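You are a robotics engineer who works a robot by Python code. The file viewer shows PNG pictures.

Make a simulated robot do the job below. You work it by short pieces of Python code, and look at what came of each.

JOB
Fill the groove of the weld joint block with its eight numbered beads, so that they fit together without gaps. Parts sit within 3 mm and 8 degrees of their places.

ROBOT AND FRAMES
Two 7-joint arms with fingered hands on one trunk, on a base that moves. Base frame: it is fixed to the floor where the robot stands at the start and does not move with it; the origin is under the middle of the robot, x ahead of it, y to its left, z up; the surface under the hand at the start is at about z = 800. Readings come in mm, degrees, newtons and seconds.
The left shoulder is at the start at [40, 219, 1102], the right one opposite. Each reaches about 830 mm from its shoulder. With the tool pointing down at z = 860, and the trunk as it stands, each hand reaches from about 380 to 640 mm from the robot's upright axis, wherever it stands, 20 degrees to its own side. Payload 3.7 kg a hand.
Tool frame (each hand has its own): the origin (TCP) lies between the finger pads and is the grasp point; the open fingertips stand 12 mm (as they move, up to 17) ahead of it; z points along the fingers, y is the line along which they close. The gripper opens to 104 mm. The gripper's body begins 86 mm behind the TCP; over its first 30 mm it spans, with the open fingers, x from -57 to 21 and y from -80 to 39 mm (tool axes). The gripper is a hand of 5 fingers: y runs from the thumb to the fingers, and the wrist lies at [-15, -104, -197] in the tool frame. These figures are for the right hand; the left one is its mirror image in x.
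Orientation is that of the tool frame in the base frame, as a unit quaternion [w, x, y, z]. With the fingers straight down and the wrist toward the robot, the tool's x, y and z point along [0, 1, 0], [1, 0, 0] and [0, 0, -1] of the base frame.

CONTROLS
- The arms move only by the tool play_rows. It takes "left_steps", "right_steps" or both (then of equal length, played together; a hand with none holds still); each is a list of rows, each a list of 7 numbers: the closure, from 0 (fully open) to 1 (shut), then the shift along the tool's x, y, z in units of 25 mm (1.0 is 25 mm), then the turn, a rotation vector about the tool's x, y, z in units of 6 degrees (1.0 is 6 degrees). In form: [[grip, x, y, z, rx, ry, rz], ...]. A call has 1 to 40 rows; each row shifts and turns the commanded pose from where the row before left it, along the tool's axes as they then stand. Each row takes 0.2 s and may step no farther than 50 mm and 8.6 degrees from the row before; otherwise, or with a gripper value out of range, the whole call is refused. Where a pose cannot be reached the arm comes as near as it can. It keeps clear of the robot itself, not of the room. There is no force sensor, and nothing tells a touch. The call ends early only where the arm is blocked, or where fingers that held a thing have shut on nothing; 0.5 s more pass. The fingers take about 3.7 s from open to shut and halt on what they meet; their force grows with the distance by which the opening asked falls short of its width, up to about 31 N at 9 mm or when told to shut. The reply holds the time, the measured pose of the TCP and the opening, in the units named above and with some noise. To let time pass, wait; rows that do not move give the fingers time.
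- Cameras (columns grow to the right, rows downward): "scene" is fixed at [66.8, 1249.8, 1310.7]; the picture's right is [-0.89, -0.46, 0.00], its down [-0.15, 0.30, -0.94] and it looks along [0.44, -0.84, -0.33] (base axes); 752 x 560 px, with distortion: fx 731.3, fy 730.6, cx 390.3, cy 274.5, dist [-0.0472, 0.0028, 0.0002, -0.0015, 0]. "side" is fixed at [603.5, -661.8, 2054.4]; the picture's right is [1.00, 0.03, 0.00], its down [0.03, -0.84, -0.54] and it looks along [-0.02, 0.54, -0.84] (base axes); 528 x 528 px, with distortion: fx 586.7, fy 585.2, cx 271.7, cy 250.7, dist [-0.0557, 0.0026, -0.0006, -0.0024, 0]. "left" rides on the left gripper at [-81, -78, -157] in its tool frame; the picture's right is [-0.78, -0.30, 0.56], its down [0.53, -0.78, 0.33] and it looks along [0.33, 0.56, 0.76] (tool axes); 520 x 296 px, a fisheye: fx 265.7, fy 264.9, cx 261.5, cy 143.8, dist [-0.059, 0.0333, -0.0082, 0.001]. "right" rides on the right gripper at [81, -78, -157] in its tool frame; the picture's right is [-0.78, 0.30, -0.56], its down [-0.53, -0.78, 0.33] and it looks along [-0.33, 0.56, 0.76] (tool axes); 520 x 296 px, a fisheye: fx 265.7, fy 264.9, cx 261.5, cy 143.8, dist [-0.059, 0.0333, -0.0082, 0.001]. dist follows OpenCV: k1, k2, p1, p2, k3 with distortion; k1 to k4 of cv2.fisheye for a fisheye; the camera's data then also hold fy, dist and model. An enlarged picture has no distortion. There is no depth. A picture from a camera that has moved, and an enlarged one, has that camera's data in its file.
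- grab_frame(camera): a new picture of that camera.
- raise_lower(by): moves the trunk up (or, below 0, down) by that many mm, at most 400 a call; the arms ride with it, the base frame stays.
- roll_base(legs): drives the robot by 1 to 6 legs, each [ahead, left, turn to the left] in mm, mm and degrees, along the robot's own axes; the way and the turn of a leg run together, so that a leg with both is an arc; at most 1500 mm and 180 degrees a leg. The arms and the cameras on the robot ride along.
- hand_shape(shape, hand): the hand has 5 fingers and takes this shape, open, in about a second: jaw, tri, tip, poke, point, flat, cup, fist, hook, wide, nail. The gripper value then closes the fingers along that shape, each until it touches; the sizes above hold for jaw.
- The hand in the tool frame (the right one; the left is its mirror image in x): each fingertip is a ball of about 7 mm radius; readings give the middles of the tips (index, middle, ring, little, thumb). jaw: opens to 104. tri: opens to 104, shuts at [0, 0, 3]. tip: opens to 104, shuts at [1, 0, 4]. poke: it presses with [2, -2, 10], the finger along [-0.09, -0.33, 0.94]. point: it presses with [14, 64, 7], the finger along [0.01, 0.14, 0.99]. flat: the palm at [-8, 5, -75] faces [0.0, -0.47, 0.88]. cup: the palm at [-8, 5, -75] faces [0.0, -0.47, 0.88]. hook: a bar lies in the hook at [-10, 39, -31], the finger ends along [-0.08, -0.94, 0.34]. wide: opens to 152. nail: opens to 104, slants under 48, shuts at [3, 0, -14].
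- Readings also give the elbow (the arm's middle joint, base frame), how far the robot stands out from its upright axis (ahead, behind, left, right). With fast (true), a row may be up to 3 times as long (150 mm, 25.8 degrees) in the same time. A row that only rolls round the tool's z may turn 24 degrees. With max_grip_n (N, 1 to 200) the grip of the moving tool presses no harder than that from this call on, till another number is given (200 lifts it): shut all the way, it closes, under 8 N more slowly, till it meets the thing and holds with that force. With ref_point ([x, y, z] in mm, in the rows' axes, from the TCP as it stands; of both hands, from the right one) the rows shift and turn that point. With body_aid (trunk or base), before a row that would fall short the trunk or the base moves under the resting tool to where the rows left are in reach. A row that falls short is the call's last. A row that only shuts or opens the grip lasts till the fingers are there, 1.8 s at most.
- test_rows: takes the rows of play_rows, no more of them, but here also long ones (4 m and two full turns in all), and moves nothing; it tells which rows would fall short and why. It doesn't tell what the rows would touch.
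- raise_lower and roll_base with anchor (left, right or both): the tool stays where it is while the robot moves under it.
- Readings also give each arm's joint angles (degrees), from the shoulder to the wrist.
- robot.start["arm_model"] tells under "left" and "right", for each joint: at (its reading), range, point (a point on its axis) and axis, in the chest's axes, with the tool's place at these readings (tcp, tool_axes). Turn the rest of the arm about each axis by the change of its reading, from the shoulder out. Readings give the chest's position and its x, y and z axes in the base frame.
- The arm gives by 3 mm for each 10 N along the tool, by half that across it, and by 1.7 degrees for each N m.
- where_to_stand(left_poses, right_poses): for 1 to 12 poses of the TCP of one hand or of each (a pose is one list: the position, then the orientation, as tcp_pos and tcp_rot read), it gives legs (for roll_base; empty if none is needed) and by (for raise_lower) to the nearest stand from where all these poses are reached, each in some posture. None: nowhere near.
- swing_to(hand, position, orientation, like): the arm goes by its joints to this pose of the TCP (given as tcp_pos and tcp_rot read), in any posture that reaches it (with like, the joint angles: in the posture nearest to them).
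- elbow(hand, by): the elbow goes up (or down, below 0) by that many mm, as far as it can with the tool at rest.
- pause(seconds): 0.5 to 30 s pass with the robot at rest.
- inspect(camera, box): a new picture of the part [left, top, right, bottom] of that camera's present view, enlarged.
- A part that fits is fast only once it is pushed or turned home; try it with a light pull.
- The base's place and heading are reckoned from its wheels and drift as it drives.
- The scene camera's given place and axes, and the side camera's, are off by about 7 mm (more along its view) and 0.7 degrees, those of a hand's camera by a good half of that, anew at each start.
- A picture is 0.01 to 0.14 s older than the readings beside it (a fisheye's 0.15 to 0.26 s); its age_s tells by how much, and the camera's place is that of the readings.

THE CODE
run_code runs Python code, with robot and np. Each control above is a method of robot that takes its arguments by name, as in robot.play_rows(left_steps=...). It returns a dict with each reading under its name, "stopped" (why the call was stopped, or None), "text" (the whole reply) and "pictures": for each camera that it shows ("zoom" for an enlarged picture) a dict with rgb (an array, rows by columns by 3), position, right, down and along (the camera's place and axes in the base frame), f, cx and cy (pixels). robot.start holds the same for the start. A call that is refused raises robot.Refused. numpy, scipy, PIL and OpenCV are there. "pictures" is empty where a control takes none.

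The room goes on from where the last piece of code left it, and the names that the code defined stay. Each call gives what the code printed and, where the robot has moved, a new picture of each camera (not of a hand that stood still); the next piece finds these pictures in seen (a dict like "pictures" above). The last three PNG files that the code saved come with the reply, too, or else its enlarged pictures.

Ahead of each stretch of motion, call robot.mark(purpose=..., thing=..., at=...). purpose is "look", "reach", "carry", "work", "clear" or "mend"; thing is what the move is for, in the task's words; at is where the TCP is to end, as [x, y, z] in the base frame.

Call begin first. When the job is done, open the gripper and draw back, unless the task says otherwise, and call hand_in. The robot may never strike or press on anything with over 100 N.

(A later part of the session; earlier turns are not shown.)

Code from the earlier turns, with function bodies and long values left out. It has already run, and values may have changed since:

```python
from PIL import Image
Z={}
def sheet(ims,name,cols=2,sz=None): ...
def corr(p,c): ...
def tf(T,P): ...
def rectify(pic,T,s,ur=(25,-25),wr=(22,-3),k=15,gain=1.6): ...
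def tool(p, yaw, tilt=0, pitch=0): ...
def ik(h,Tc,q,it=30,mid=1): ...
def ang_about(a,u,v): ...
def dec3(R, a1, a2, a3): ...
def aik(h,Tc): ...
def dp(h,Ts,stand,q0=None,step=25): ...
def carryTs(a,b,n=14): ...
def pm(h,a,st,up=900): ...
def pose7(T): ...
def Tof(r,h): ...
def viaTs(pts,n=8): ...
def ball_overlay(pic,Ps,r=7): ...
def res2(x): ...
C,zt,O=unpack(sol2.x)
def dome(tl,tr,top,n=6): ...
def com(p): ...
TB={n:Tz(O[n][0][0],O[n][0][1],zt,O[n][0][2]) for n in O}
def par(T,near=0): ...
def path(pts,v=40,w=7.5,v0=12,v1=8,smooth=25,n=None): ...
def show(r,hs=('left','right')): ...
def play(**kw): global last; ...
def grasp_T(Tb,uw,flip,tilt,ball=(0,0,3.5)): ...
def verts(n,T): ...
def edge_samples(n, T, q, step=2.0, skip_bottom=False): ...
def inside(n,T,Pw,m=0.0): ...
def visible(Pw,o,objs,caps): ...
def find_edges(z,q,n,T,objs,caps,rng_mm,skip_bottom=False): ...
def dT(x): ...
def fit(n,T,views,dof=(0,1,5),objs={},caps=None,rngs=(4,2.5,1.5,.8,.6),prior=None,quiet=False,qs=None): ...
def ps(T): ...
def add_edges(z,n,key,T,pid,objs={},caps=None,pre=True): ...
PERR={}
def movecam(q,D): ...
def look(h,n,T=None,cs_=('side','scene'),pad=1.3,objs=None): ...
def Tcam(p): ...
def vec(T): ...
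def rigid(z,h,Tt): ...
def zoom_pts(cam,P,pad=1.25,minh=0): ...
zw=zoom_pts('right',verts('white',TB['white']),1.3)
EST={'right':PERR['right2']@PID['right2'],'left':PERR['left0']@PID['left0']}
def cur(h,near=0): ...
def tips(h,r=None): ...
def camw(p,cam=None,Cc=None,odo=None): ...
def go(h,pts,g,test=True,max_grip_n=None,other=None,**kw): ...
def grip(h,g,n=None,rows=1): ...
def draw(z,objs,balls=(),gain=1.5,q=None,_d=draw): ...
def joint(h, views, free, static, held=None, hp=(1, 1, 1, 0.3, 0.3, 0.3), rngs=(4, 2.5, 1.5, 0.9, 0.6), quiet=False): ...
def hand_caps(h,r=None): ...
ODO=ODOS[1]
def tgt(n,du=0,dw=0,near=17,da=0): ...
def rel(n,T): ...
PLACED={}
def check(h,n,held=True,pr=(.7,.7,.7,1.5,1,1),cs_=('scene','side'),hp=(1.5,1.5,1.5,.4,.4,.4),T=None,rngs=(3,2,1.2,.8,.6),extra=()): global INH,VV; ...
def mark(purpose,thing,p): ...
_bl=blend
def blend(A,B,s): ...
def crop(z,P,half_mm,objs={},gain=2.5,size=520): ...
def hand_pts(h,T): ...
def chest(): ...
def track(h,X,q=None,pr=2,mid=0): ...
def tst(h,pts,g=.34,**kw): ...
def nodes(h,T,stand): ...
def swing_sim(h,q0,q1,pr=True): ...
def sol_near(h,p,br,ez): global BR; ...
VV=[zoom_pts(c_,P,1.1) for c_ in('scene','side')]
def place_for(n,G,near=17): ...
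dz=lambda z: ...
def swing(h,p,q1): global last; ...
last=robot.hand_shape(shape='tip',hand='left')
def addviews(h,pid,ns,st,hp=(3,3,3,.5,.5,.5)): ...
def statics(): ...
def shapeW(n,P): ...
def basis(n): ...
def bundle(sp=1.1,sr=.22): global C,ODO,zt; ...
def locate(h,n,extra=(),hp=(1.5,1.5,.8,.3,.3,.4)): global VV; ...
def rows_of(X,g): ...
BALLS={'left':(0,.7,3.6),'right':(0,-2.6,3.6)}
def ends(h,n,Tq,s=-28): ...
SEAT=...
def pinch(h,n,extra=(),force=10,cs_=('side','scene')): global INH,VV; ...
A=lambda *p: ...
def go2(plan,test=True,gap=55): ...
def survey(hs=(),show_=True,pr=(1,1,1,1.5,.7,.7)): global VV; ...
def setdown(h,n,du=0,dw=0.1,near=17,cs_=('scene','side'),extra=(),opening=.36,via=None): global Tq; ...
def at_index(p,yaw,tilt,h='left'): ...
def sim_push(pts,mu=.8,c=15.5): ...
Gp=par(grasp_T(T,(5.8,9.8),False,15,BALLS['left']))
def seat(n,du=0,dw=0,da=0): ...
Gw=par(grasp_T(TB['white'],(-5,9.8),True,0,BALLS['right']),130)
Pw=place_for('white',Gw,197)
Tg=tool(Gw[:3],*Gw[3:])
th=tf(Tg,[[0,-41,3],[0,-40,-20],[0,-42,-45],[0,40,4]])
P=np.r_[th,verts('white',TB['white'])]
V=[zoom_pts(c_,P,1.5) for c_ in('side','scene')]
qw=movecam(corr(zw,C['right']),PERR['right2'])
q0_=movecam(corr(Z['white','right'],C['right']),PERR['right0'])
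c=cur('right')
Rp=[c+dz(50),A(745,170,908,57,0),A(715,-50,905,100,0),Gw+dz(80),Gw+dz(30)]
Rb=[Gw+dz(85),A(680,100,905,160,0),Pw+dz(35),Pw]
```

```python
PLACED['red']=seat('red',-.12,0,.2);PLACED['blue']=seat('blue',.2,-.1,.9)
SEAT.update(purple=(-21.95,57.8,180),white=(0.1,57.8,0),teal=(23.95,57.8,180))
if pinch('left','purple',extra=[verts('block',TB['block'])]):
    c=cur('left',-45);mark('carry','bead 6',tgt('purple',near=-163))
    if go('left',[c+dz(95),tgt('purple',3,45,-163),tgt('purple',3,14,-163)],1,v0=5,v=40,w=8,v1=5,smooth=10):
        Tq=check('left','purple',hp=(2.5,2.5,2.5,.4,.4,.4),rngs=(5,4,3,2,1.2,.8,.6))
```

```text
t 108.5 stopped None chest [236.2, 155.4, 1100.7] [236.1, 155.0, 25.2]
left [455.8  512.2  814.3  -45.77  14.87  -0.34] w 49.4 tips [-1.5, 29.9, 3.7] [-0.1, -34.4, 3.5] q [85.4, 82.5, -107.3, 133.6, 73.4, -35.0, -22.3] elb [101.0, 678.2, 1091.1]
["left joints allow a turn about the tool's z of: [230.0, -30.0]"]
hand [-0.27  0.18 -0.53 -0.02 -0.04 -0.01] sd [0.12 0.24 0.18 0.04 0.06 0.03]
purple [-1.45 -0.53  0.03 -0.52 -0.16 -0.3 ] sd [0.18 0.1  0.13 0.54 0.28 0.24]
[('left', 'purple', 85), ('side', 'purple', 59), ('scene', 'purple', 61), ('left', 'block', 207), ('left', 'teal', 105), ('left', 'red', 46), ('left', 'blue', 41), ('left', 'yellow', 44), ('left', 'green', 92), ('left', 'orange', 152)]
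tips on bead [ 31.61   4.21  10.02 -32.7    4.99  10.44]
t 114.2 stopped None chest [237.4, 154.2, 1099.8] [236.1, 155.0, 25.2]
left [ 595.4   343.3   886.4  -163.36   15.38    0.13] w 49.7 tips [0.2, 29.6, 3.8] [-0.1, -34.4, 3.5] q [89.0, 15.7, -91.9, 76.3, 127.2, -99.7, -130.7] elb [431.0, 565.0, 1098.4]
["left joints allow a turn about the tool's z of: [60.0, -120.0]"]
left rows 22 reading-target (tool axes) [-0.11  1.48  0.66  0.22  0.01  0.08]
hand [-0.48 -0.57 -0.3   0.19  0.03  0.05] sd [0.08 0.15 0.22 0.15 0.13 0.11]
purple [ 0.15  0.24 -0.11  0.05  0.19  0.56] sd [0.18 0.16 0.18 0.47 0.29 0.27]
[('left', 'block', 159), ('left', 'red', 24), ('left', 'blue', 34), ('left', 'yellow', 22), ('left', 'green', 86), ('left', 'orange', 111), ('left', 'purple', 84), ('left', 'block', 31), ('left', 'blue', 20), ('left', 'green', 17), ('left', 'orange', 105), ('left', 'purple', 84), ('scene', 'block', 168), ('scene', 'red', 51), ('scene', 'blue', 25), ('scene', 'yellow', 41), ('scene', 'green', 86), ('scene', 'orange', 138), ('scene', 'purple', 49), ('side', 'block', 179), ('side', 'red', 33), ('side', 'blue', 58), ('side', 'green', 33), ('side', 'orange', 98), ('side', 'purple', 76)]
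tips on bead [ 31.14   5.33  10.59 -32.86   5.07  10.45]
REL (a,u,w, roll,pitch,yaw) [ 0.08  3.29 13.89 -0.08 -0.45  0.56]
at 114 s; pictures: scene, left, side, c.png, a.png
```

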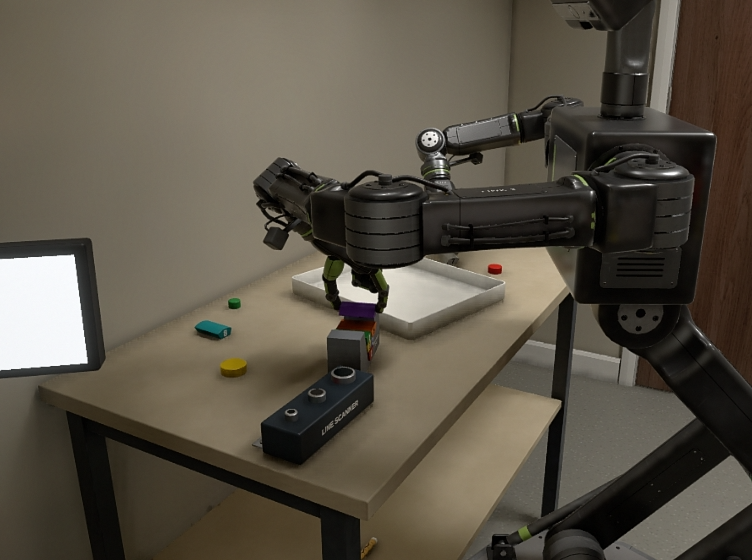

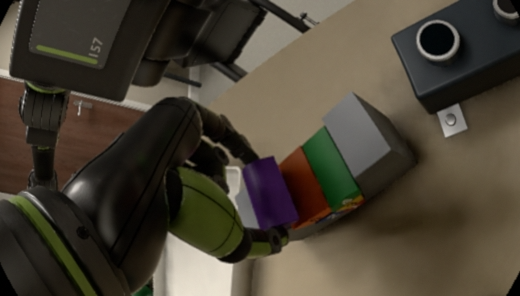

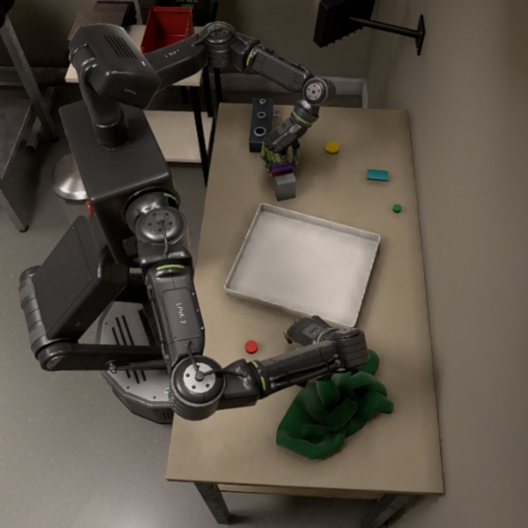

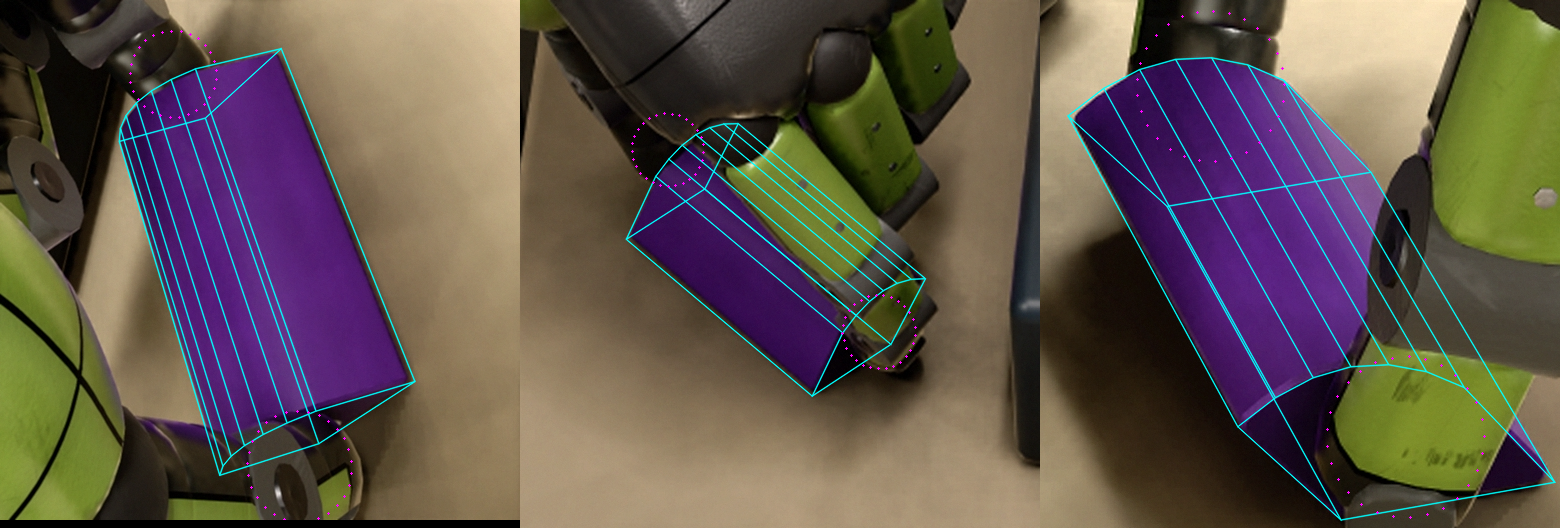

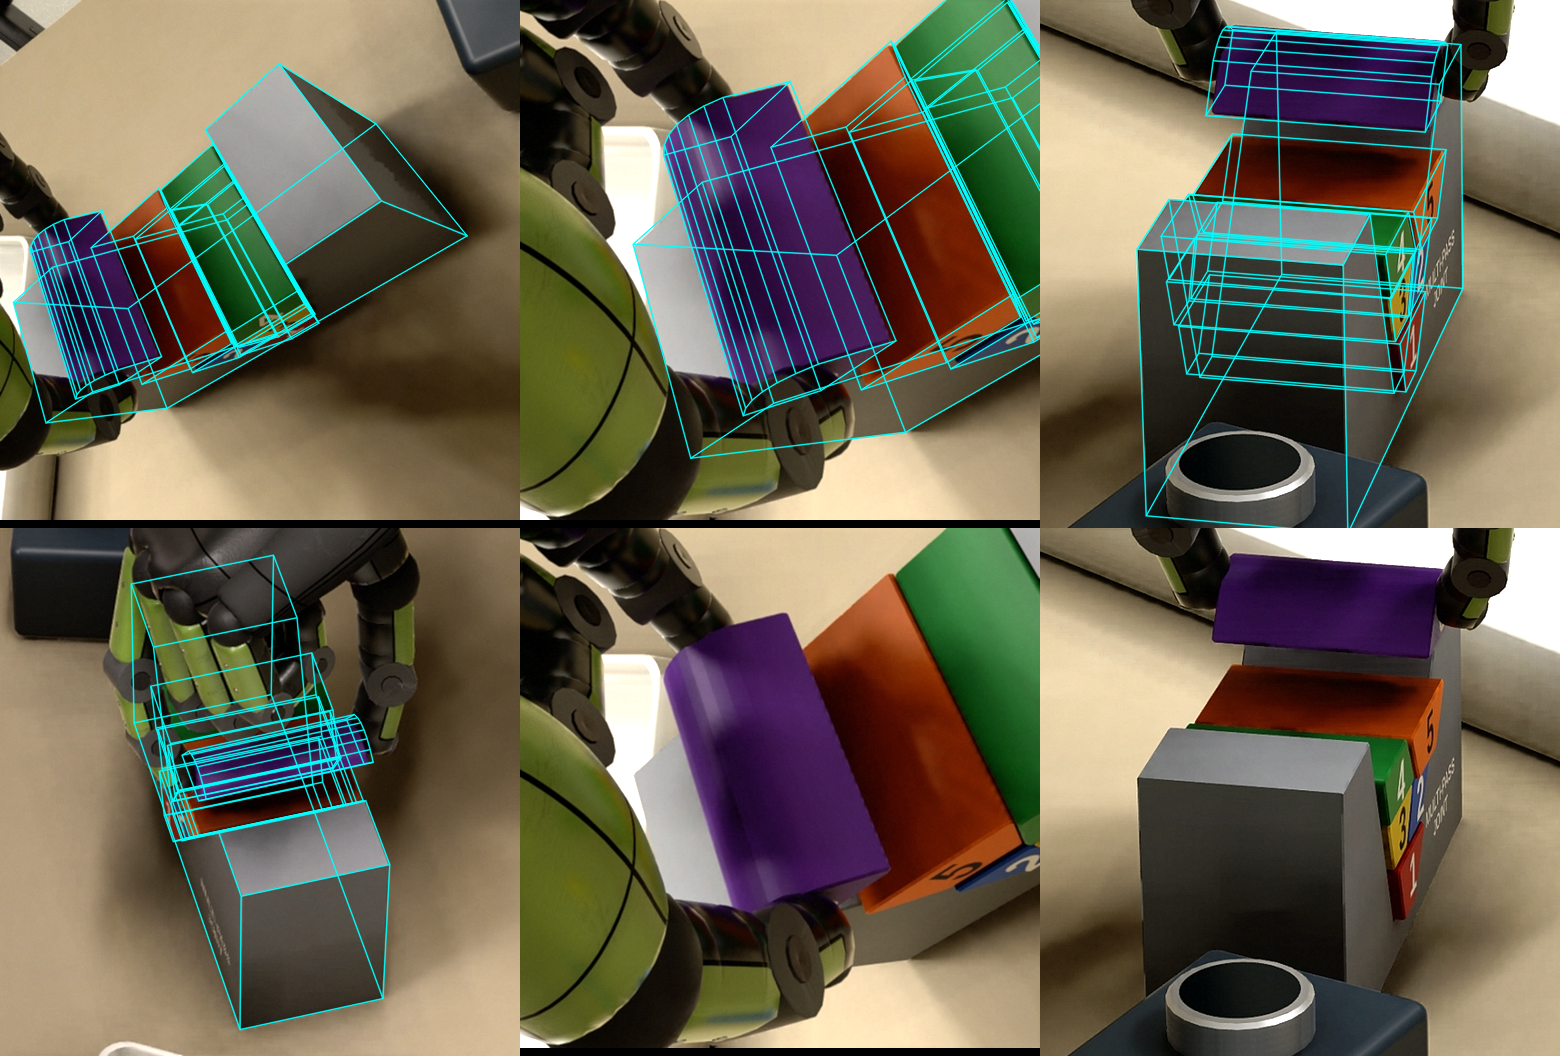

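```python
setdown('left','purple',du=-.3,dw=0,near=-163)
```

```text
t 115.5 stopped None chest [237.3, 154.3, 1099.8] [236.1, 155.0, 25.2]
left [ 595.8   340.8   871.7  -163.8    15.41   -0.22] w 49.7 tips [0.2, 29.6, 3.8] [-0.3, -35.7, 3.0] q [87.5, 14.7, -92.3, 75.1, 126.1, -99.5, -131.7] elb [434.3, 559.1, 1082.3]
["left joints allow a turn about the tool's z of: [60.0, -120.0]"]
left rows 4 reading-target (tool axes) [-0.84  1.97  1.32  0.08  0.09  0.01]
hand [ 0.24  1.02 -0.09  0.1   0.05 -0.11] sd [0.06 0.12 0.19 0.15 0.13 0.1 ]
purple [-0.08  0.04  0.39  0.58  0.03 -0.03] sd [0.16 0.14 0.18 0.53 0.29 0.29]
[('left', 'block', 169), ('left', 'red', 22), ('left', 'blue', 32), ('left', 'yellow', 34), ('left', 'green', 122), ('left', 'orange', 98), ('left', 'purple', 83), ('left', 'block', 40), ('left', 'blue', 29), ('left', 'green', 67), ('left', 'orange', 94), ('left', 'purple', 85), ('scene', 'block', 178), ('scene', 'red', 41), ('scene', 'blue', 24), ('scene', 'yellow', 38), ('scene', 'green', 86), ('scene', 'orange', 100), ('scene', 'purple', 95), ('side', 'block', 161), ('side', 'blue', 45), ('side', 'green', 10), ('side', 'orange', 58), ('side', 'purple', 80)]
tips on bead [ 31.22   5.33  10.21 -34.09   4.72  10.47]
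REL (a,u,w, roll,pitch,yaw) [-0.93 -0.55  0.54 -0.63 -0.1   0.1 ]
t 116.8 stopped None chest [237.5, 154.1, 1099.8] [236.1, 155.0, 25.1]
left [ 595.9   340.4   871.4  -163.8    15.41   -0.22] w 66.7 tips [0.6, 41.1, 3.9] [0.3, -41.5, 3.2] q [87.4, 14.6, -92.3, 75.1, 126.1, -99.4, -131.7] elb [434.3, 559.1, 1082.3]
["left joints allow a turn about the tool's z of: [60.0, -120.0]"]
hand [ 0.19 -0.02  0.47  0.06  0.08 -0.03] sd [0.06 0.11 0.22 0.16 0.13 0.1 ]
purple [-0.06 -1.11 -0.73 -1.86 -0.08 -0.05] sd [0.1  0.09 0.11 0.5  0.28 0.26]
[('left', 'block', 168), ('left', 'red', 24), ('left', 'blue', 29), ('left', 'yellow', 33), ('left', 'green', 115), ('left', 'orange', 102), ('left', 'purple', 102), ('left', 'block', 43), ('left', 'blue', 27), ('left', 'green', 64), ('left', 'orange', 96), ('left', 'purple', 102), ('scene', 'block', 214), ('scene', 'red', 38), ('scene', 'blue', 23), ('scene', 'yellow', 38), ('scene', 'green', 87), ('scene', 'orange', 101), ('scene', 'purple', 79), ('side', 'block', 155), ('side', 'red', 6), ('side', 'blue', 56), ('side', 'orange', 87), ('side', 'purple', 103)]
REL (a,u,w, roll,pitch,yaw) [-0.87  0.55 -0.2   1.23 -0.02  0.06]
at 117 s; pictures: scene, left, side, a.png, b.png
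```

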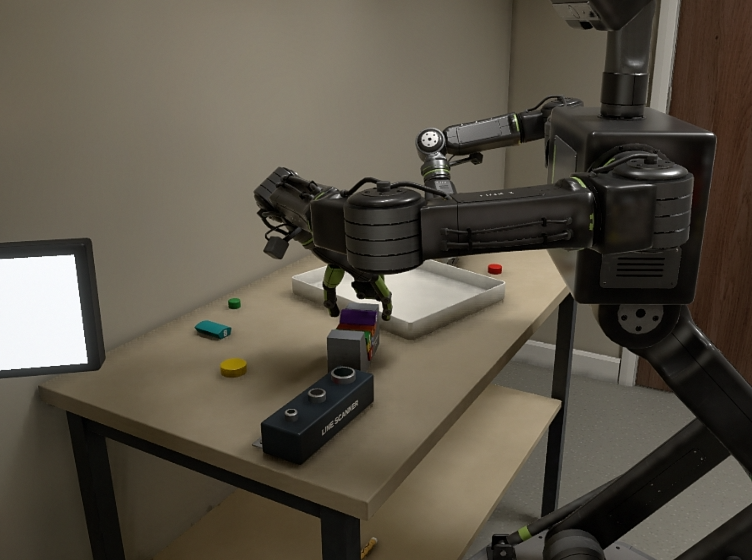

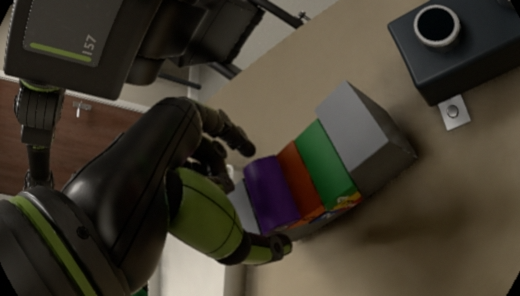

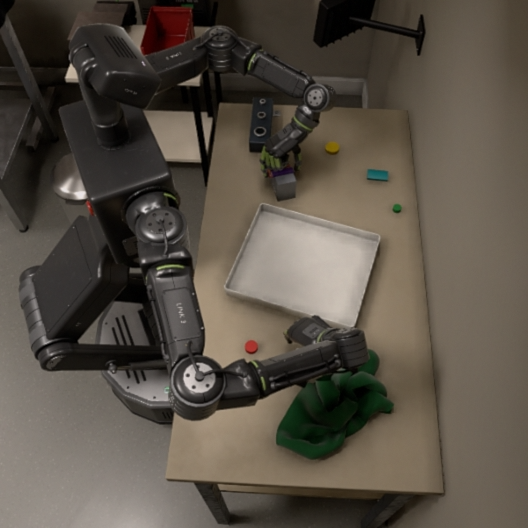

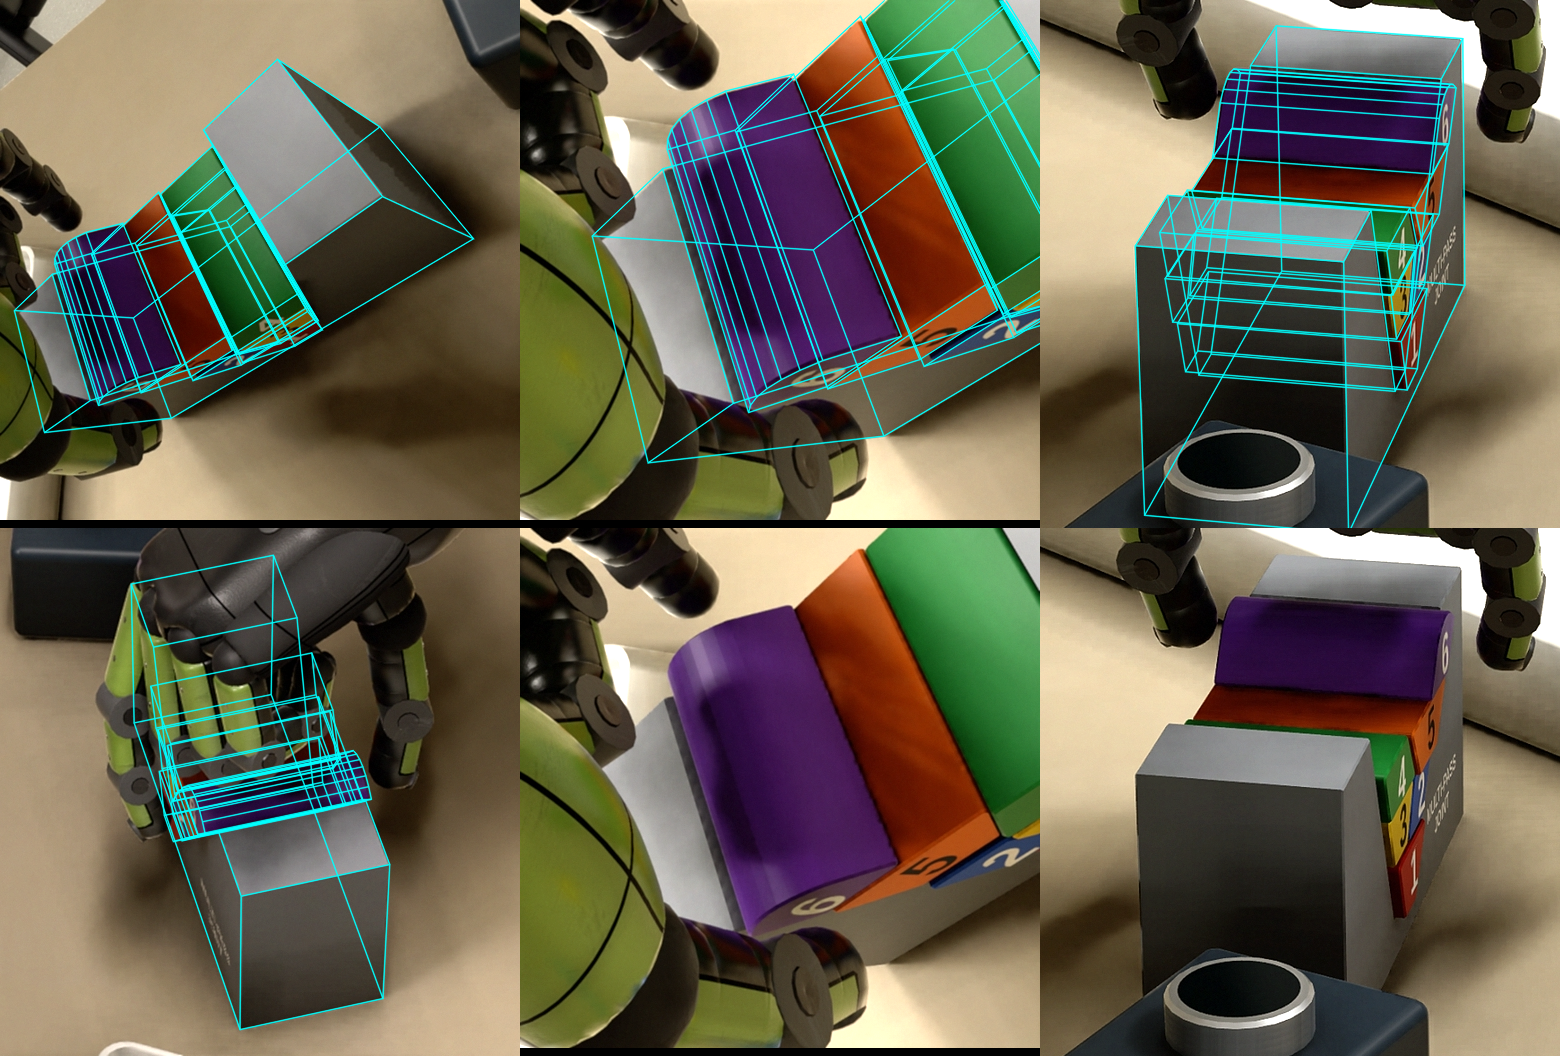

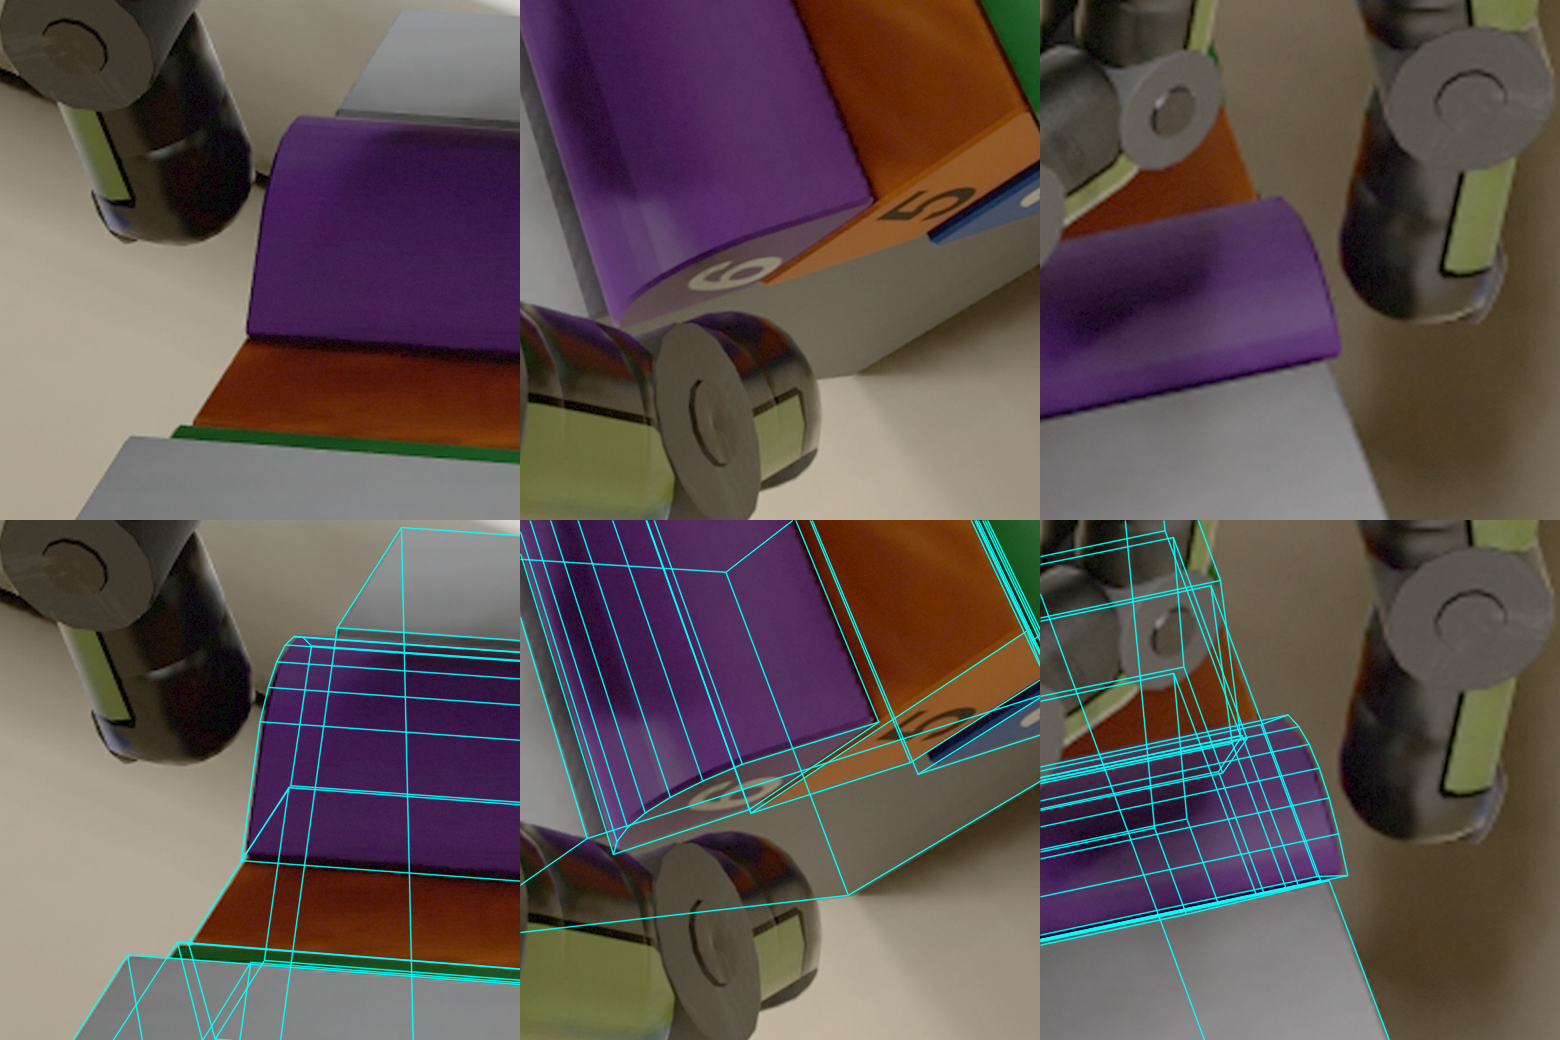

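```python
c=cur('left',-163);WL=A(650,590,945,-35,3)
Gt=par(grasp_T(TB['teal'],(0.6,9.8),False,0,(0,-1,3.6)));Pt=place_for('teal',Gt,-163);print(Gt,Pt)
print(tst('left',[c+dz(45),WL,Gt+dz(70),Gt],smooth=8),tst('left',[c+dz(45),WL,Gt+dz(70),Gt,Gt+dz(80),Pt+dz(40),Pt],smooth=8))
mark('clear','bead 6',WL)
if go('left',[c+dz(45),WL],0.36,v0=7,v=42,w=8,smooth=12):
    b=locate('right','white',hp=(2.5,2.5,2,.4,.4,.4))
    o=survey()
```

```text
[852.39 385.08 814.68  -5.27   0.     0.  ] [ 576.41  388.39  872.48 -163.1     0.      0.  ]
(31, 'every row is in reach') (27, 'every row is in reach')
t 121.8 stopped None chest [236.4, 155.8, 1101.3] [236.1, 155.0, 25.2]
left [660.6  589.9  944.8  -36.01   2.92   0.44] w 66.7 tips [0.6, 41.1, 3.9] [0.3, -41.5, 3.2] q [102.9, 47.8, -102.6, 80.4, 117.2, -56.1, -36.5] elb [286.4, 666.8, 1148.4]
["left joints allow a turn about the tool's z of: [70.0, -200.0]"]
left rows 22 reading-target (tool axes) [ 0.38  0.05  0.25  0.45 -0.08  0.34]
hand [-0.31  2.33  2.04 -0.08  0.28  0.11] sd [0.34 0.38 0.89 0.37 0.33 0.27]
[('right', 'white', 90)]
tips on bead [-45.35  -4.45  36.54  36.35  -5.95  37.54]
bead 1 [ 0.25 -0.13  0.35 -0.08  0.21  0.09]
bead 2 [ 0.96  0.47 -0.44  0.26  0.01  0.1 ]
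bead 3 [ 1.45 -0.21 -0.48  1.03  0.3  -0.09]
bead 4 [ 0.72 -0.3  -0.15  0.39 -0.11 -0.05]
bead 5 [-0.38  0.31 -0.32  1.    0.02  0.17]
bead 6 [-1.    0.43  0.04  1.85 -0.03  0.1 ]
at 122 s; pictures: scene, left, side, a.png, b.png
```

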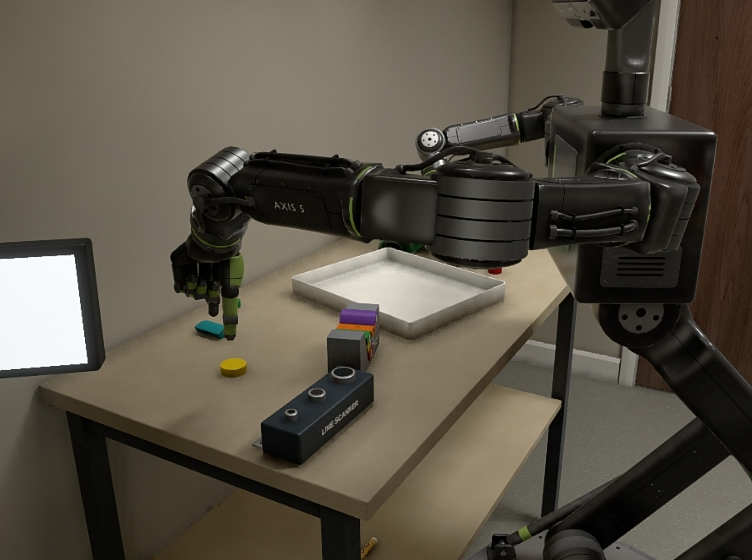

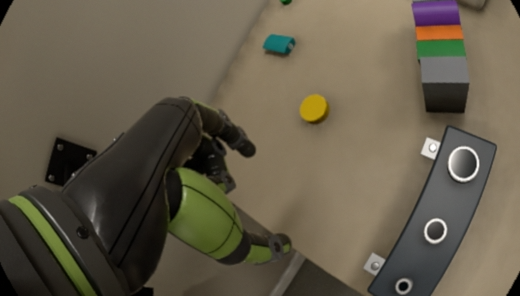

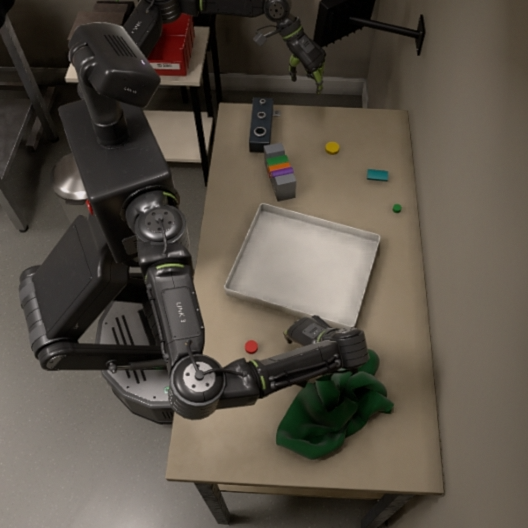

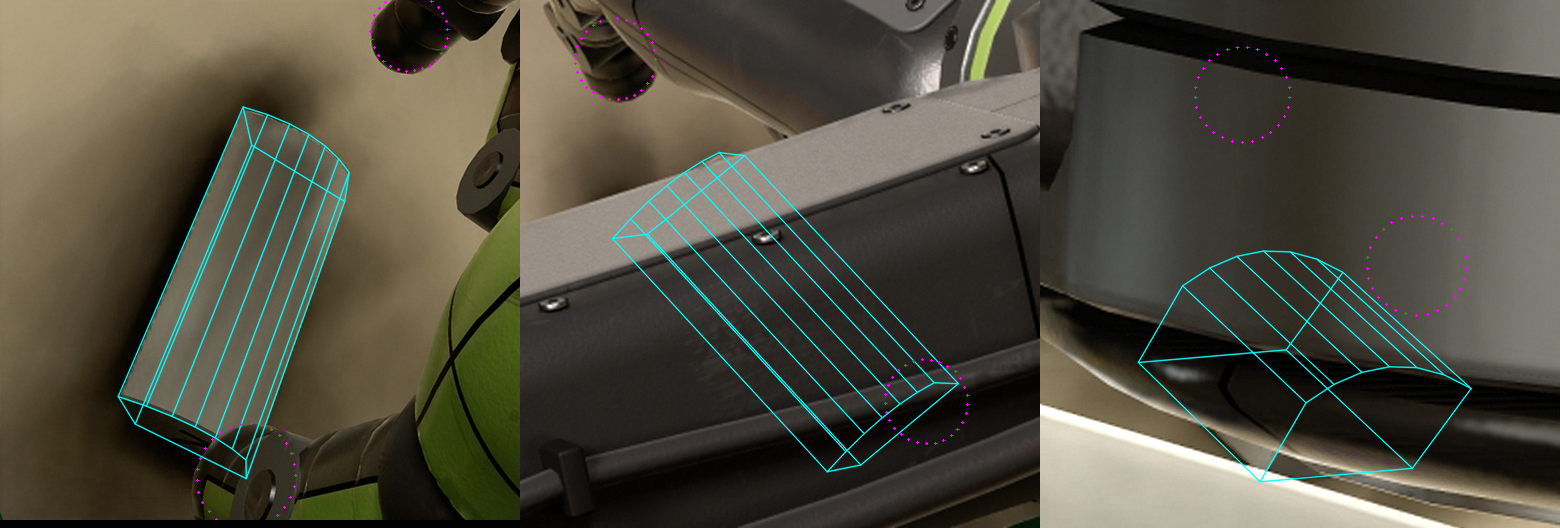

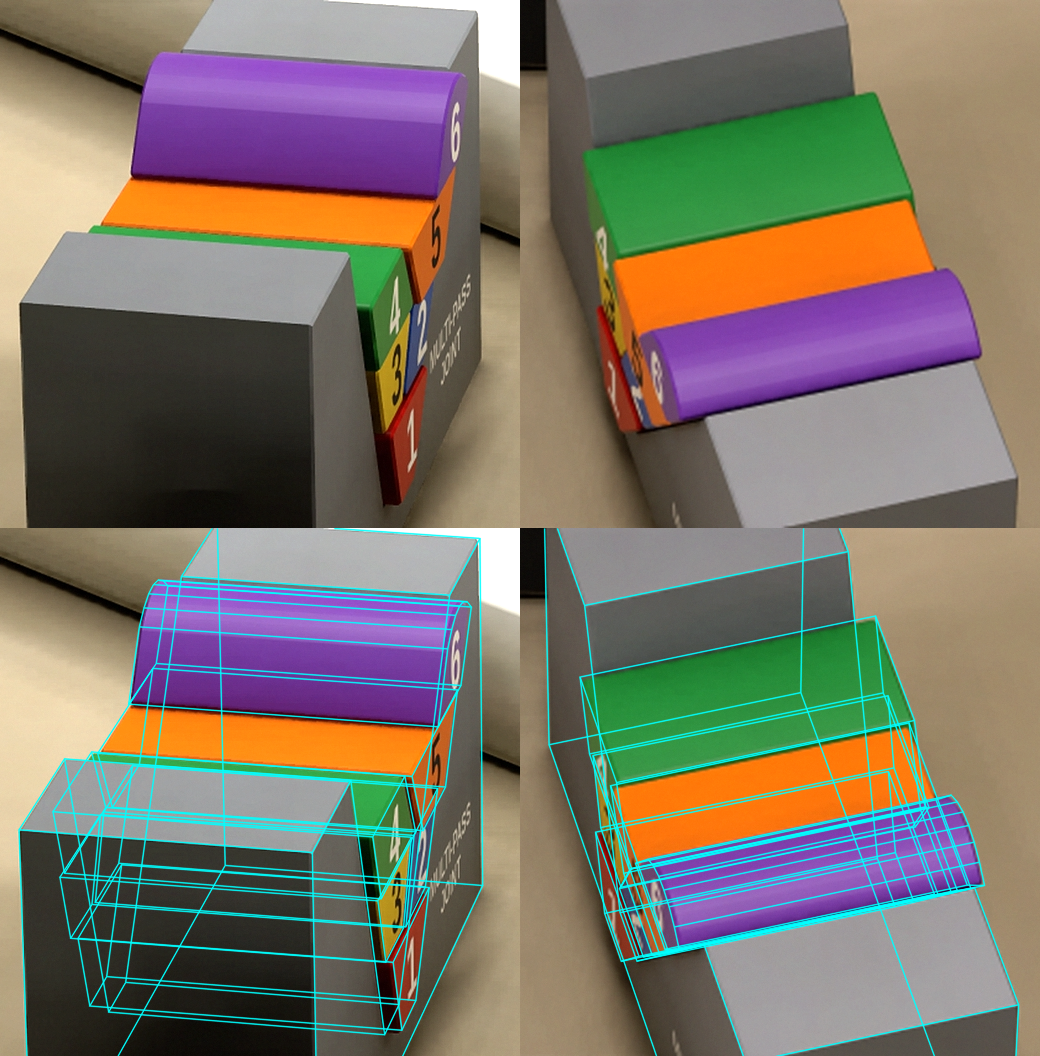

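```python
for n in('orange','purple'):PLACED[n]=o[n]
Gw=par(grasp_T(TB['white'],(-5,9.9),True,0,(0,-.8,3.6)),130)
mark('reach','bead 7',Gw)
if go('right',[Gw+dz(17),Gw],0.36,v=10,v0=8,v1=4,smooth=2):
    b=locate('right','white',hp=(1,1,.6,.2,.2,.3))
    if abs(b[:,1].mean()+5)<2 and 8<b[:,2].mean()<11.8:print(pinch('right','white',cs_=()))
```

```text
t 123.5 stopped None chest [236.4, 155.8, 1101.3] [236.1, 155.0, 25.2]
right [ 650.9  -158.8   814.4   131.47   -0.27   -0.39] w 68.5 tips [-0.3, 40.8, 4.1] [0.9, -40.9, 2.9] q [85.6, 99.9, -103.0, 99.1, 123.6, -85.9, -113.9] elb [465.6, -324.0, 1097.6]
["right joints allow a turn about the tool's z of: [90.0, -90.0]"]
right rows 4 reading-target (tool axes) [-0.01 -2.13  0.57 -0.41 -0.26 -0.1 ]
hand [-0.75  1.03 -0.36 -0.01  0.    0.  ] sd [0.23 0.41 0.54 0.2  0.2  0.24]
[('right', 'white', 45)]
tips on bead [-42.63  -3.95   9.77  39.07  -5.16  10.95]
t 125.0 stopped None chest [236.4, 155.8, 1101.3] [236.1, 155.0, 25.2]
right [ 650.   -159.    814.4   131.47   -0.27   -0.39] w 50.6 tips [0.7, 33.3, 3.8] [0.1, -32.7, 3.0] q [85.6, 100.1, -103.1, 99.3, 123.6, -85.8, -113.9] elb [467.4, -324.7, 1099.2]
["right joints allow a turn about the tool's z of: [90.0, -90.0]"]
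hand [ 0.5  -0.11  0.25  0.01 -0.   -0.01] sd [0.38 0.49 0.47 0.2  0.2  0.2 ]
white [-1.68  0.5   0.09 -0.3   0.03 -0.32] sd [0.65 0.38 0.29 0.93 0.47 0.43]
[('right', 'white', 42)]
tips on bead [-33.33  -6.16   9.7   32.66  -5.18  10.53]
True
at 125 s; pictures: scene, right, side, a.png, c.png
```

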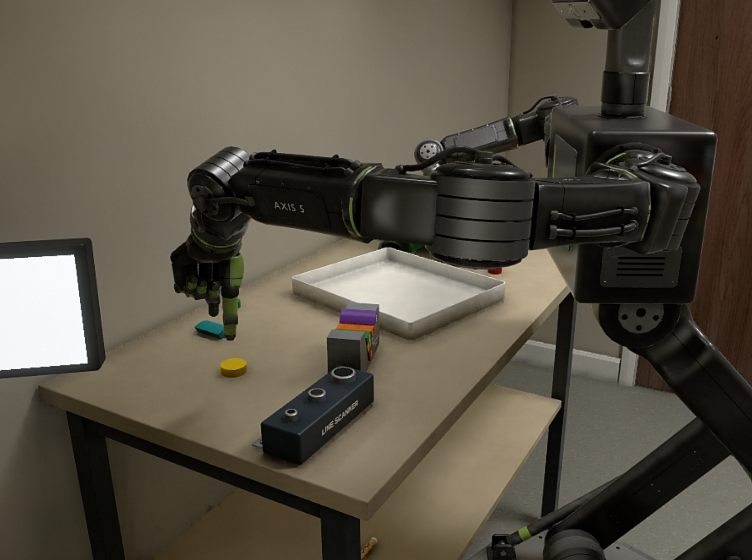

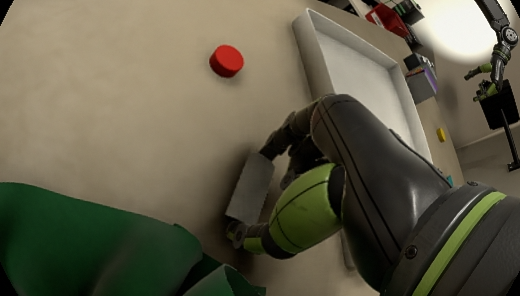

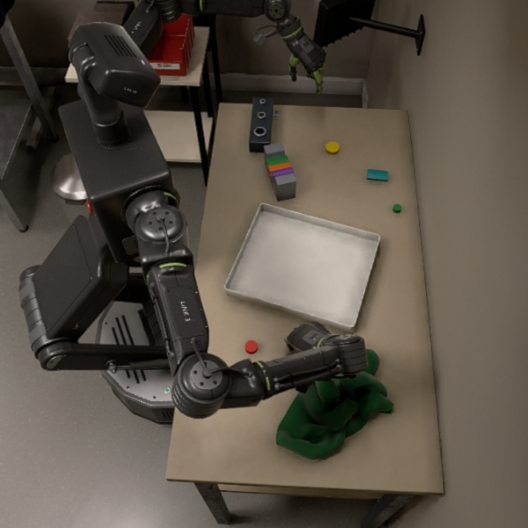

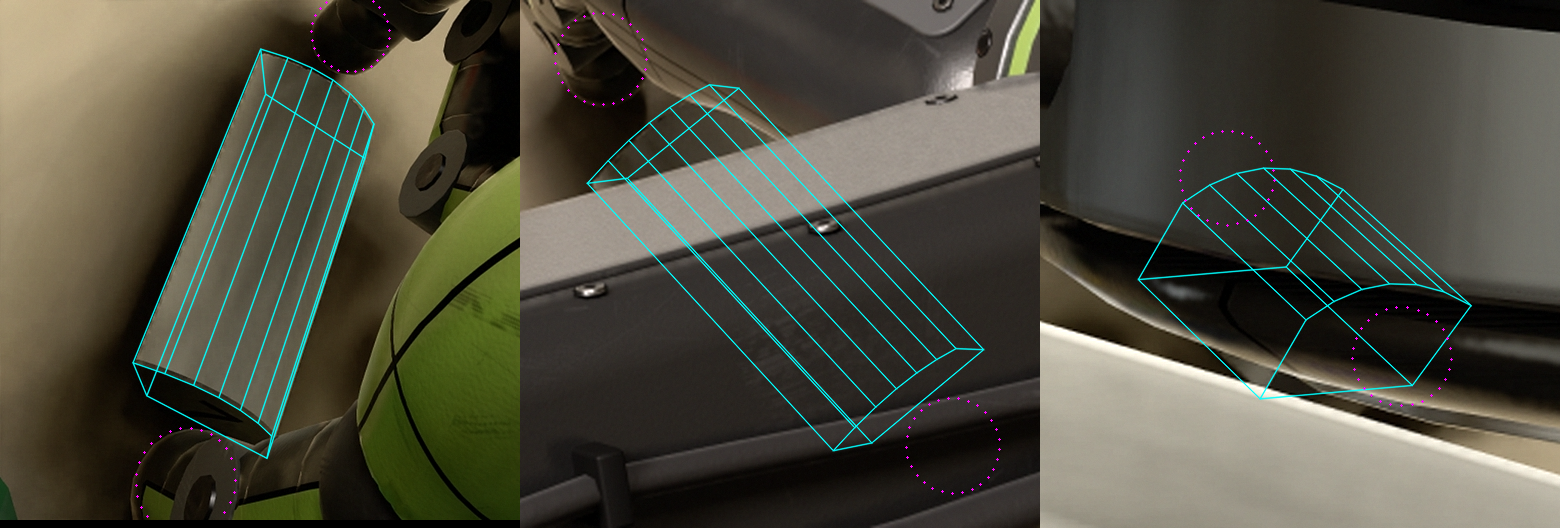

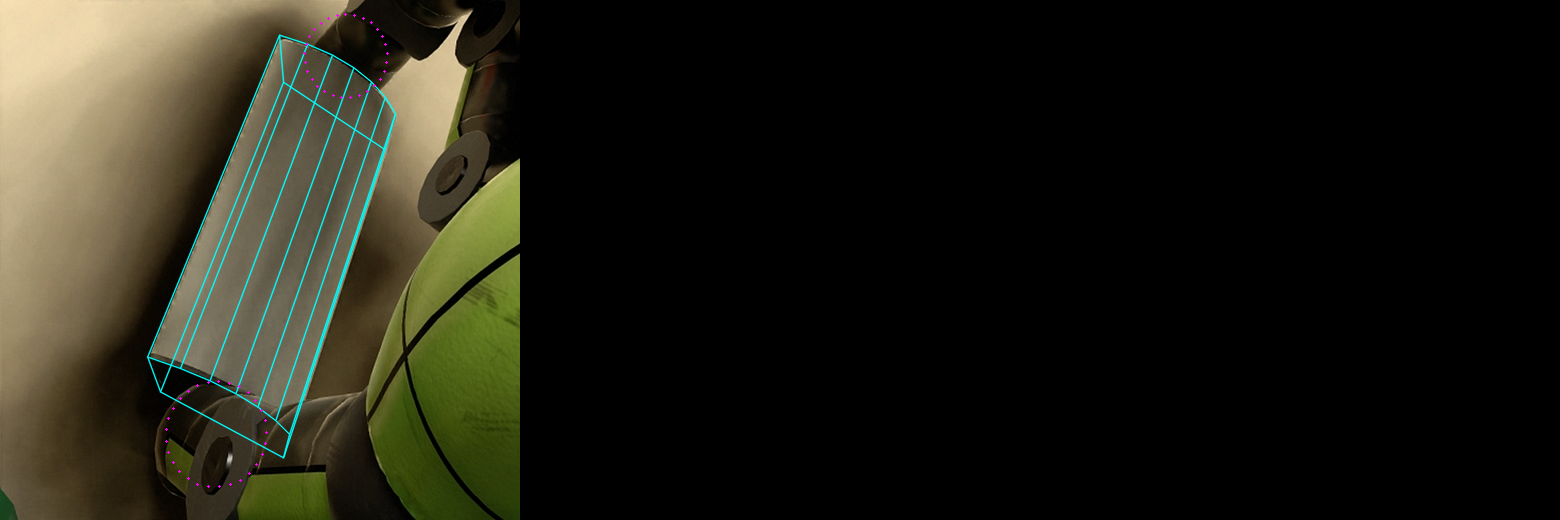

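```python
c=cur('right',130);mark('carry','bead 7',tgt('white',near=197))
pts=[c+dz(90),A(675,100,912,160,0),tgt('white',4,45,197),tgt('white',4,14,197)]
X=path([c]+pts,v0=5,v=40,w=8,v1=5,smooth=10);B,rb=hand_pts('left',EST['left'])
print('gap',min((np.linalg.norm(hand_pts('right',tool(x[:3],*x[3:]))[0][:,None]-B[None],axis=2)-rb[:,None]-rb[None]).min() for x in X))
if go('right',pts,1,v0=5,v=40,w=8,v1=5,smooth=10):
    Tq=check('right','white',pr=(1.2,1,.7,1.5,1,1),hp=(2.5,2.5,2.5,.4,.4,.4),rngs=(5,4,3,2,1.2,.8,.6))
```

```text
gap 81.96198356797672
t 130.6 stopped None chest [237.6, 159.0, 1101.2] [236.1, 155.0, 25.2]
right [ 590.6   361.6   888.5  -163.42   -0.66    0.51] w 50.3 tips [0.3, 33.4, 3.9] [0.1, -32.7, 3.0] q [89.8, 3.7, -92.3, 66.3, 125.6, -98.8, -106.8] elb [654.2, 108.6, 1101.2]
["right joints allow a turn about the tool's z of: [100.0, -80.0]"]
right rows 21 reading-target (tool axes) [ 3.34  2.65 -1.86  0.47 -0.38 -0.02]
hand [ 1.66  0.14 -2.59  0.38 -0.08  0.14] sd [0.11 0.14 0.27 0.14 0.14 0.1 ]
white [-0.41 -0.18 -0.29 -1.11  0.1  -0.02] sd [0.19 0.13 0.27 0.46 0.34 0.28]
[('right', 'block', 120), ('right', 'red', 24), ('right', 'blue', 26), ('right', 'yellow', 18), ('right', 'green', 16), ('right', 'orange', 40), ('right', 'purple', 120), ('right', 'white', 48), ('right', 'block', 51), ('right', 'red', 25), ('right', 'blue', 29), ('right', 'yellow', 18), ('right', 'green', 18), ('right', 'orange', 41), ('right', 'purple', 120), ('right', 'white', 48), ('scene', 'block', 176), ('scene', 'red', 36), ('scene', 'blue', 24), ('scene', 'yellow', 38), ('scene', 'green', 85), ('scene', 'orange', 89), ('scene', 'purple', 34), ('scene', 'white', 96), ('side', 'block', 89), ('side', 'red', 31), ('side', 'blue', 24), ('side', 'yellow', 18), ('side', 'green',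 37), ('side', 'orange', 39), ('side', 'purple', 93), ('side', 'white', 80)]
tips on bead [-33.03  -5.64   9.8   33.07  -5.06  10.85]
REL (a,u,w, roll,pitch,yaw) [-1.15  1.32 16.75 -0.93 -0.4  -0.16]
at 131 s; pictures: scene, right, side, a.png
```

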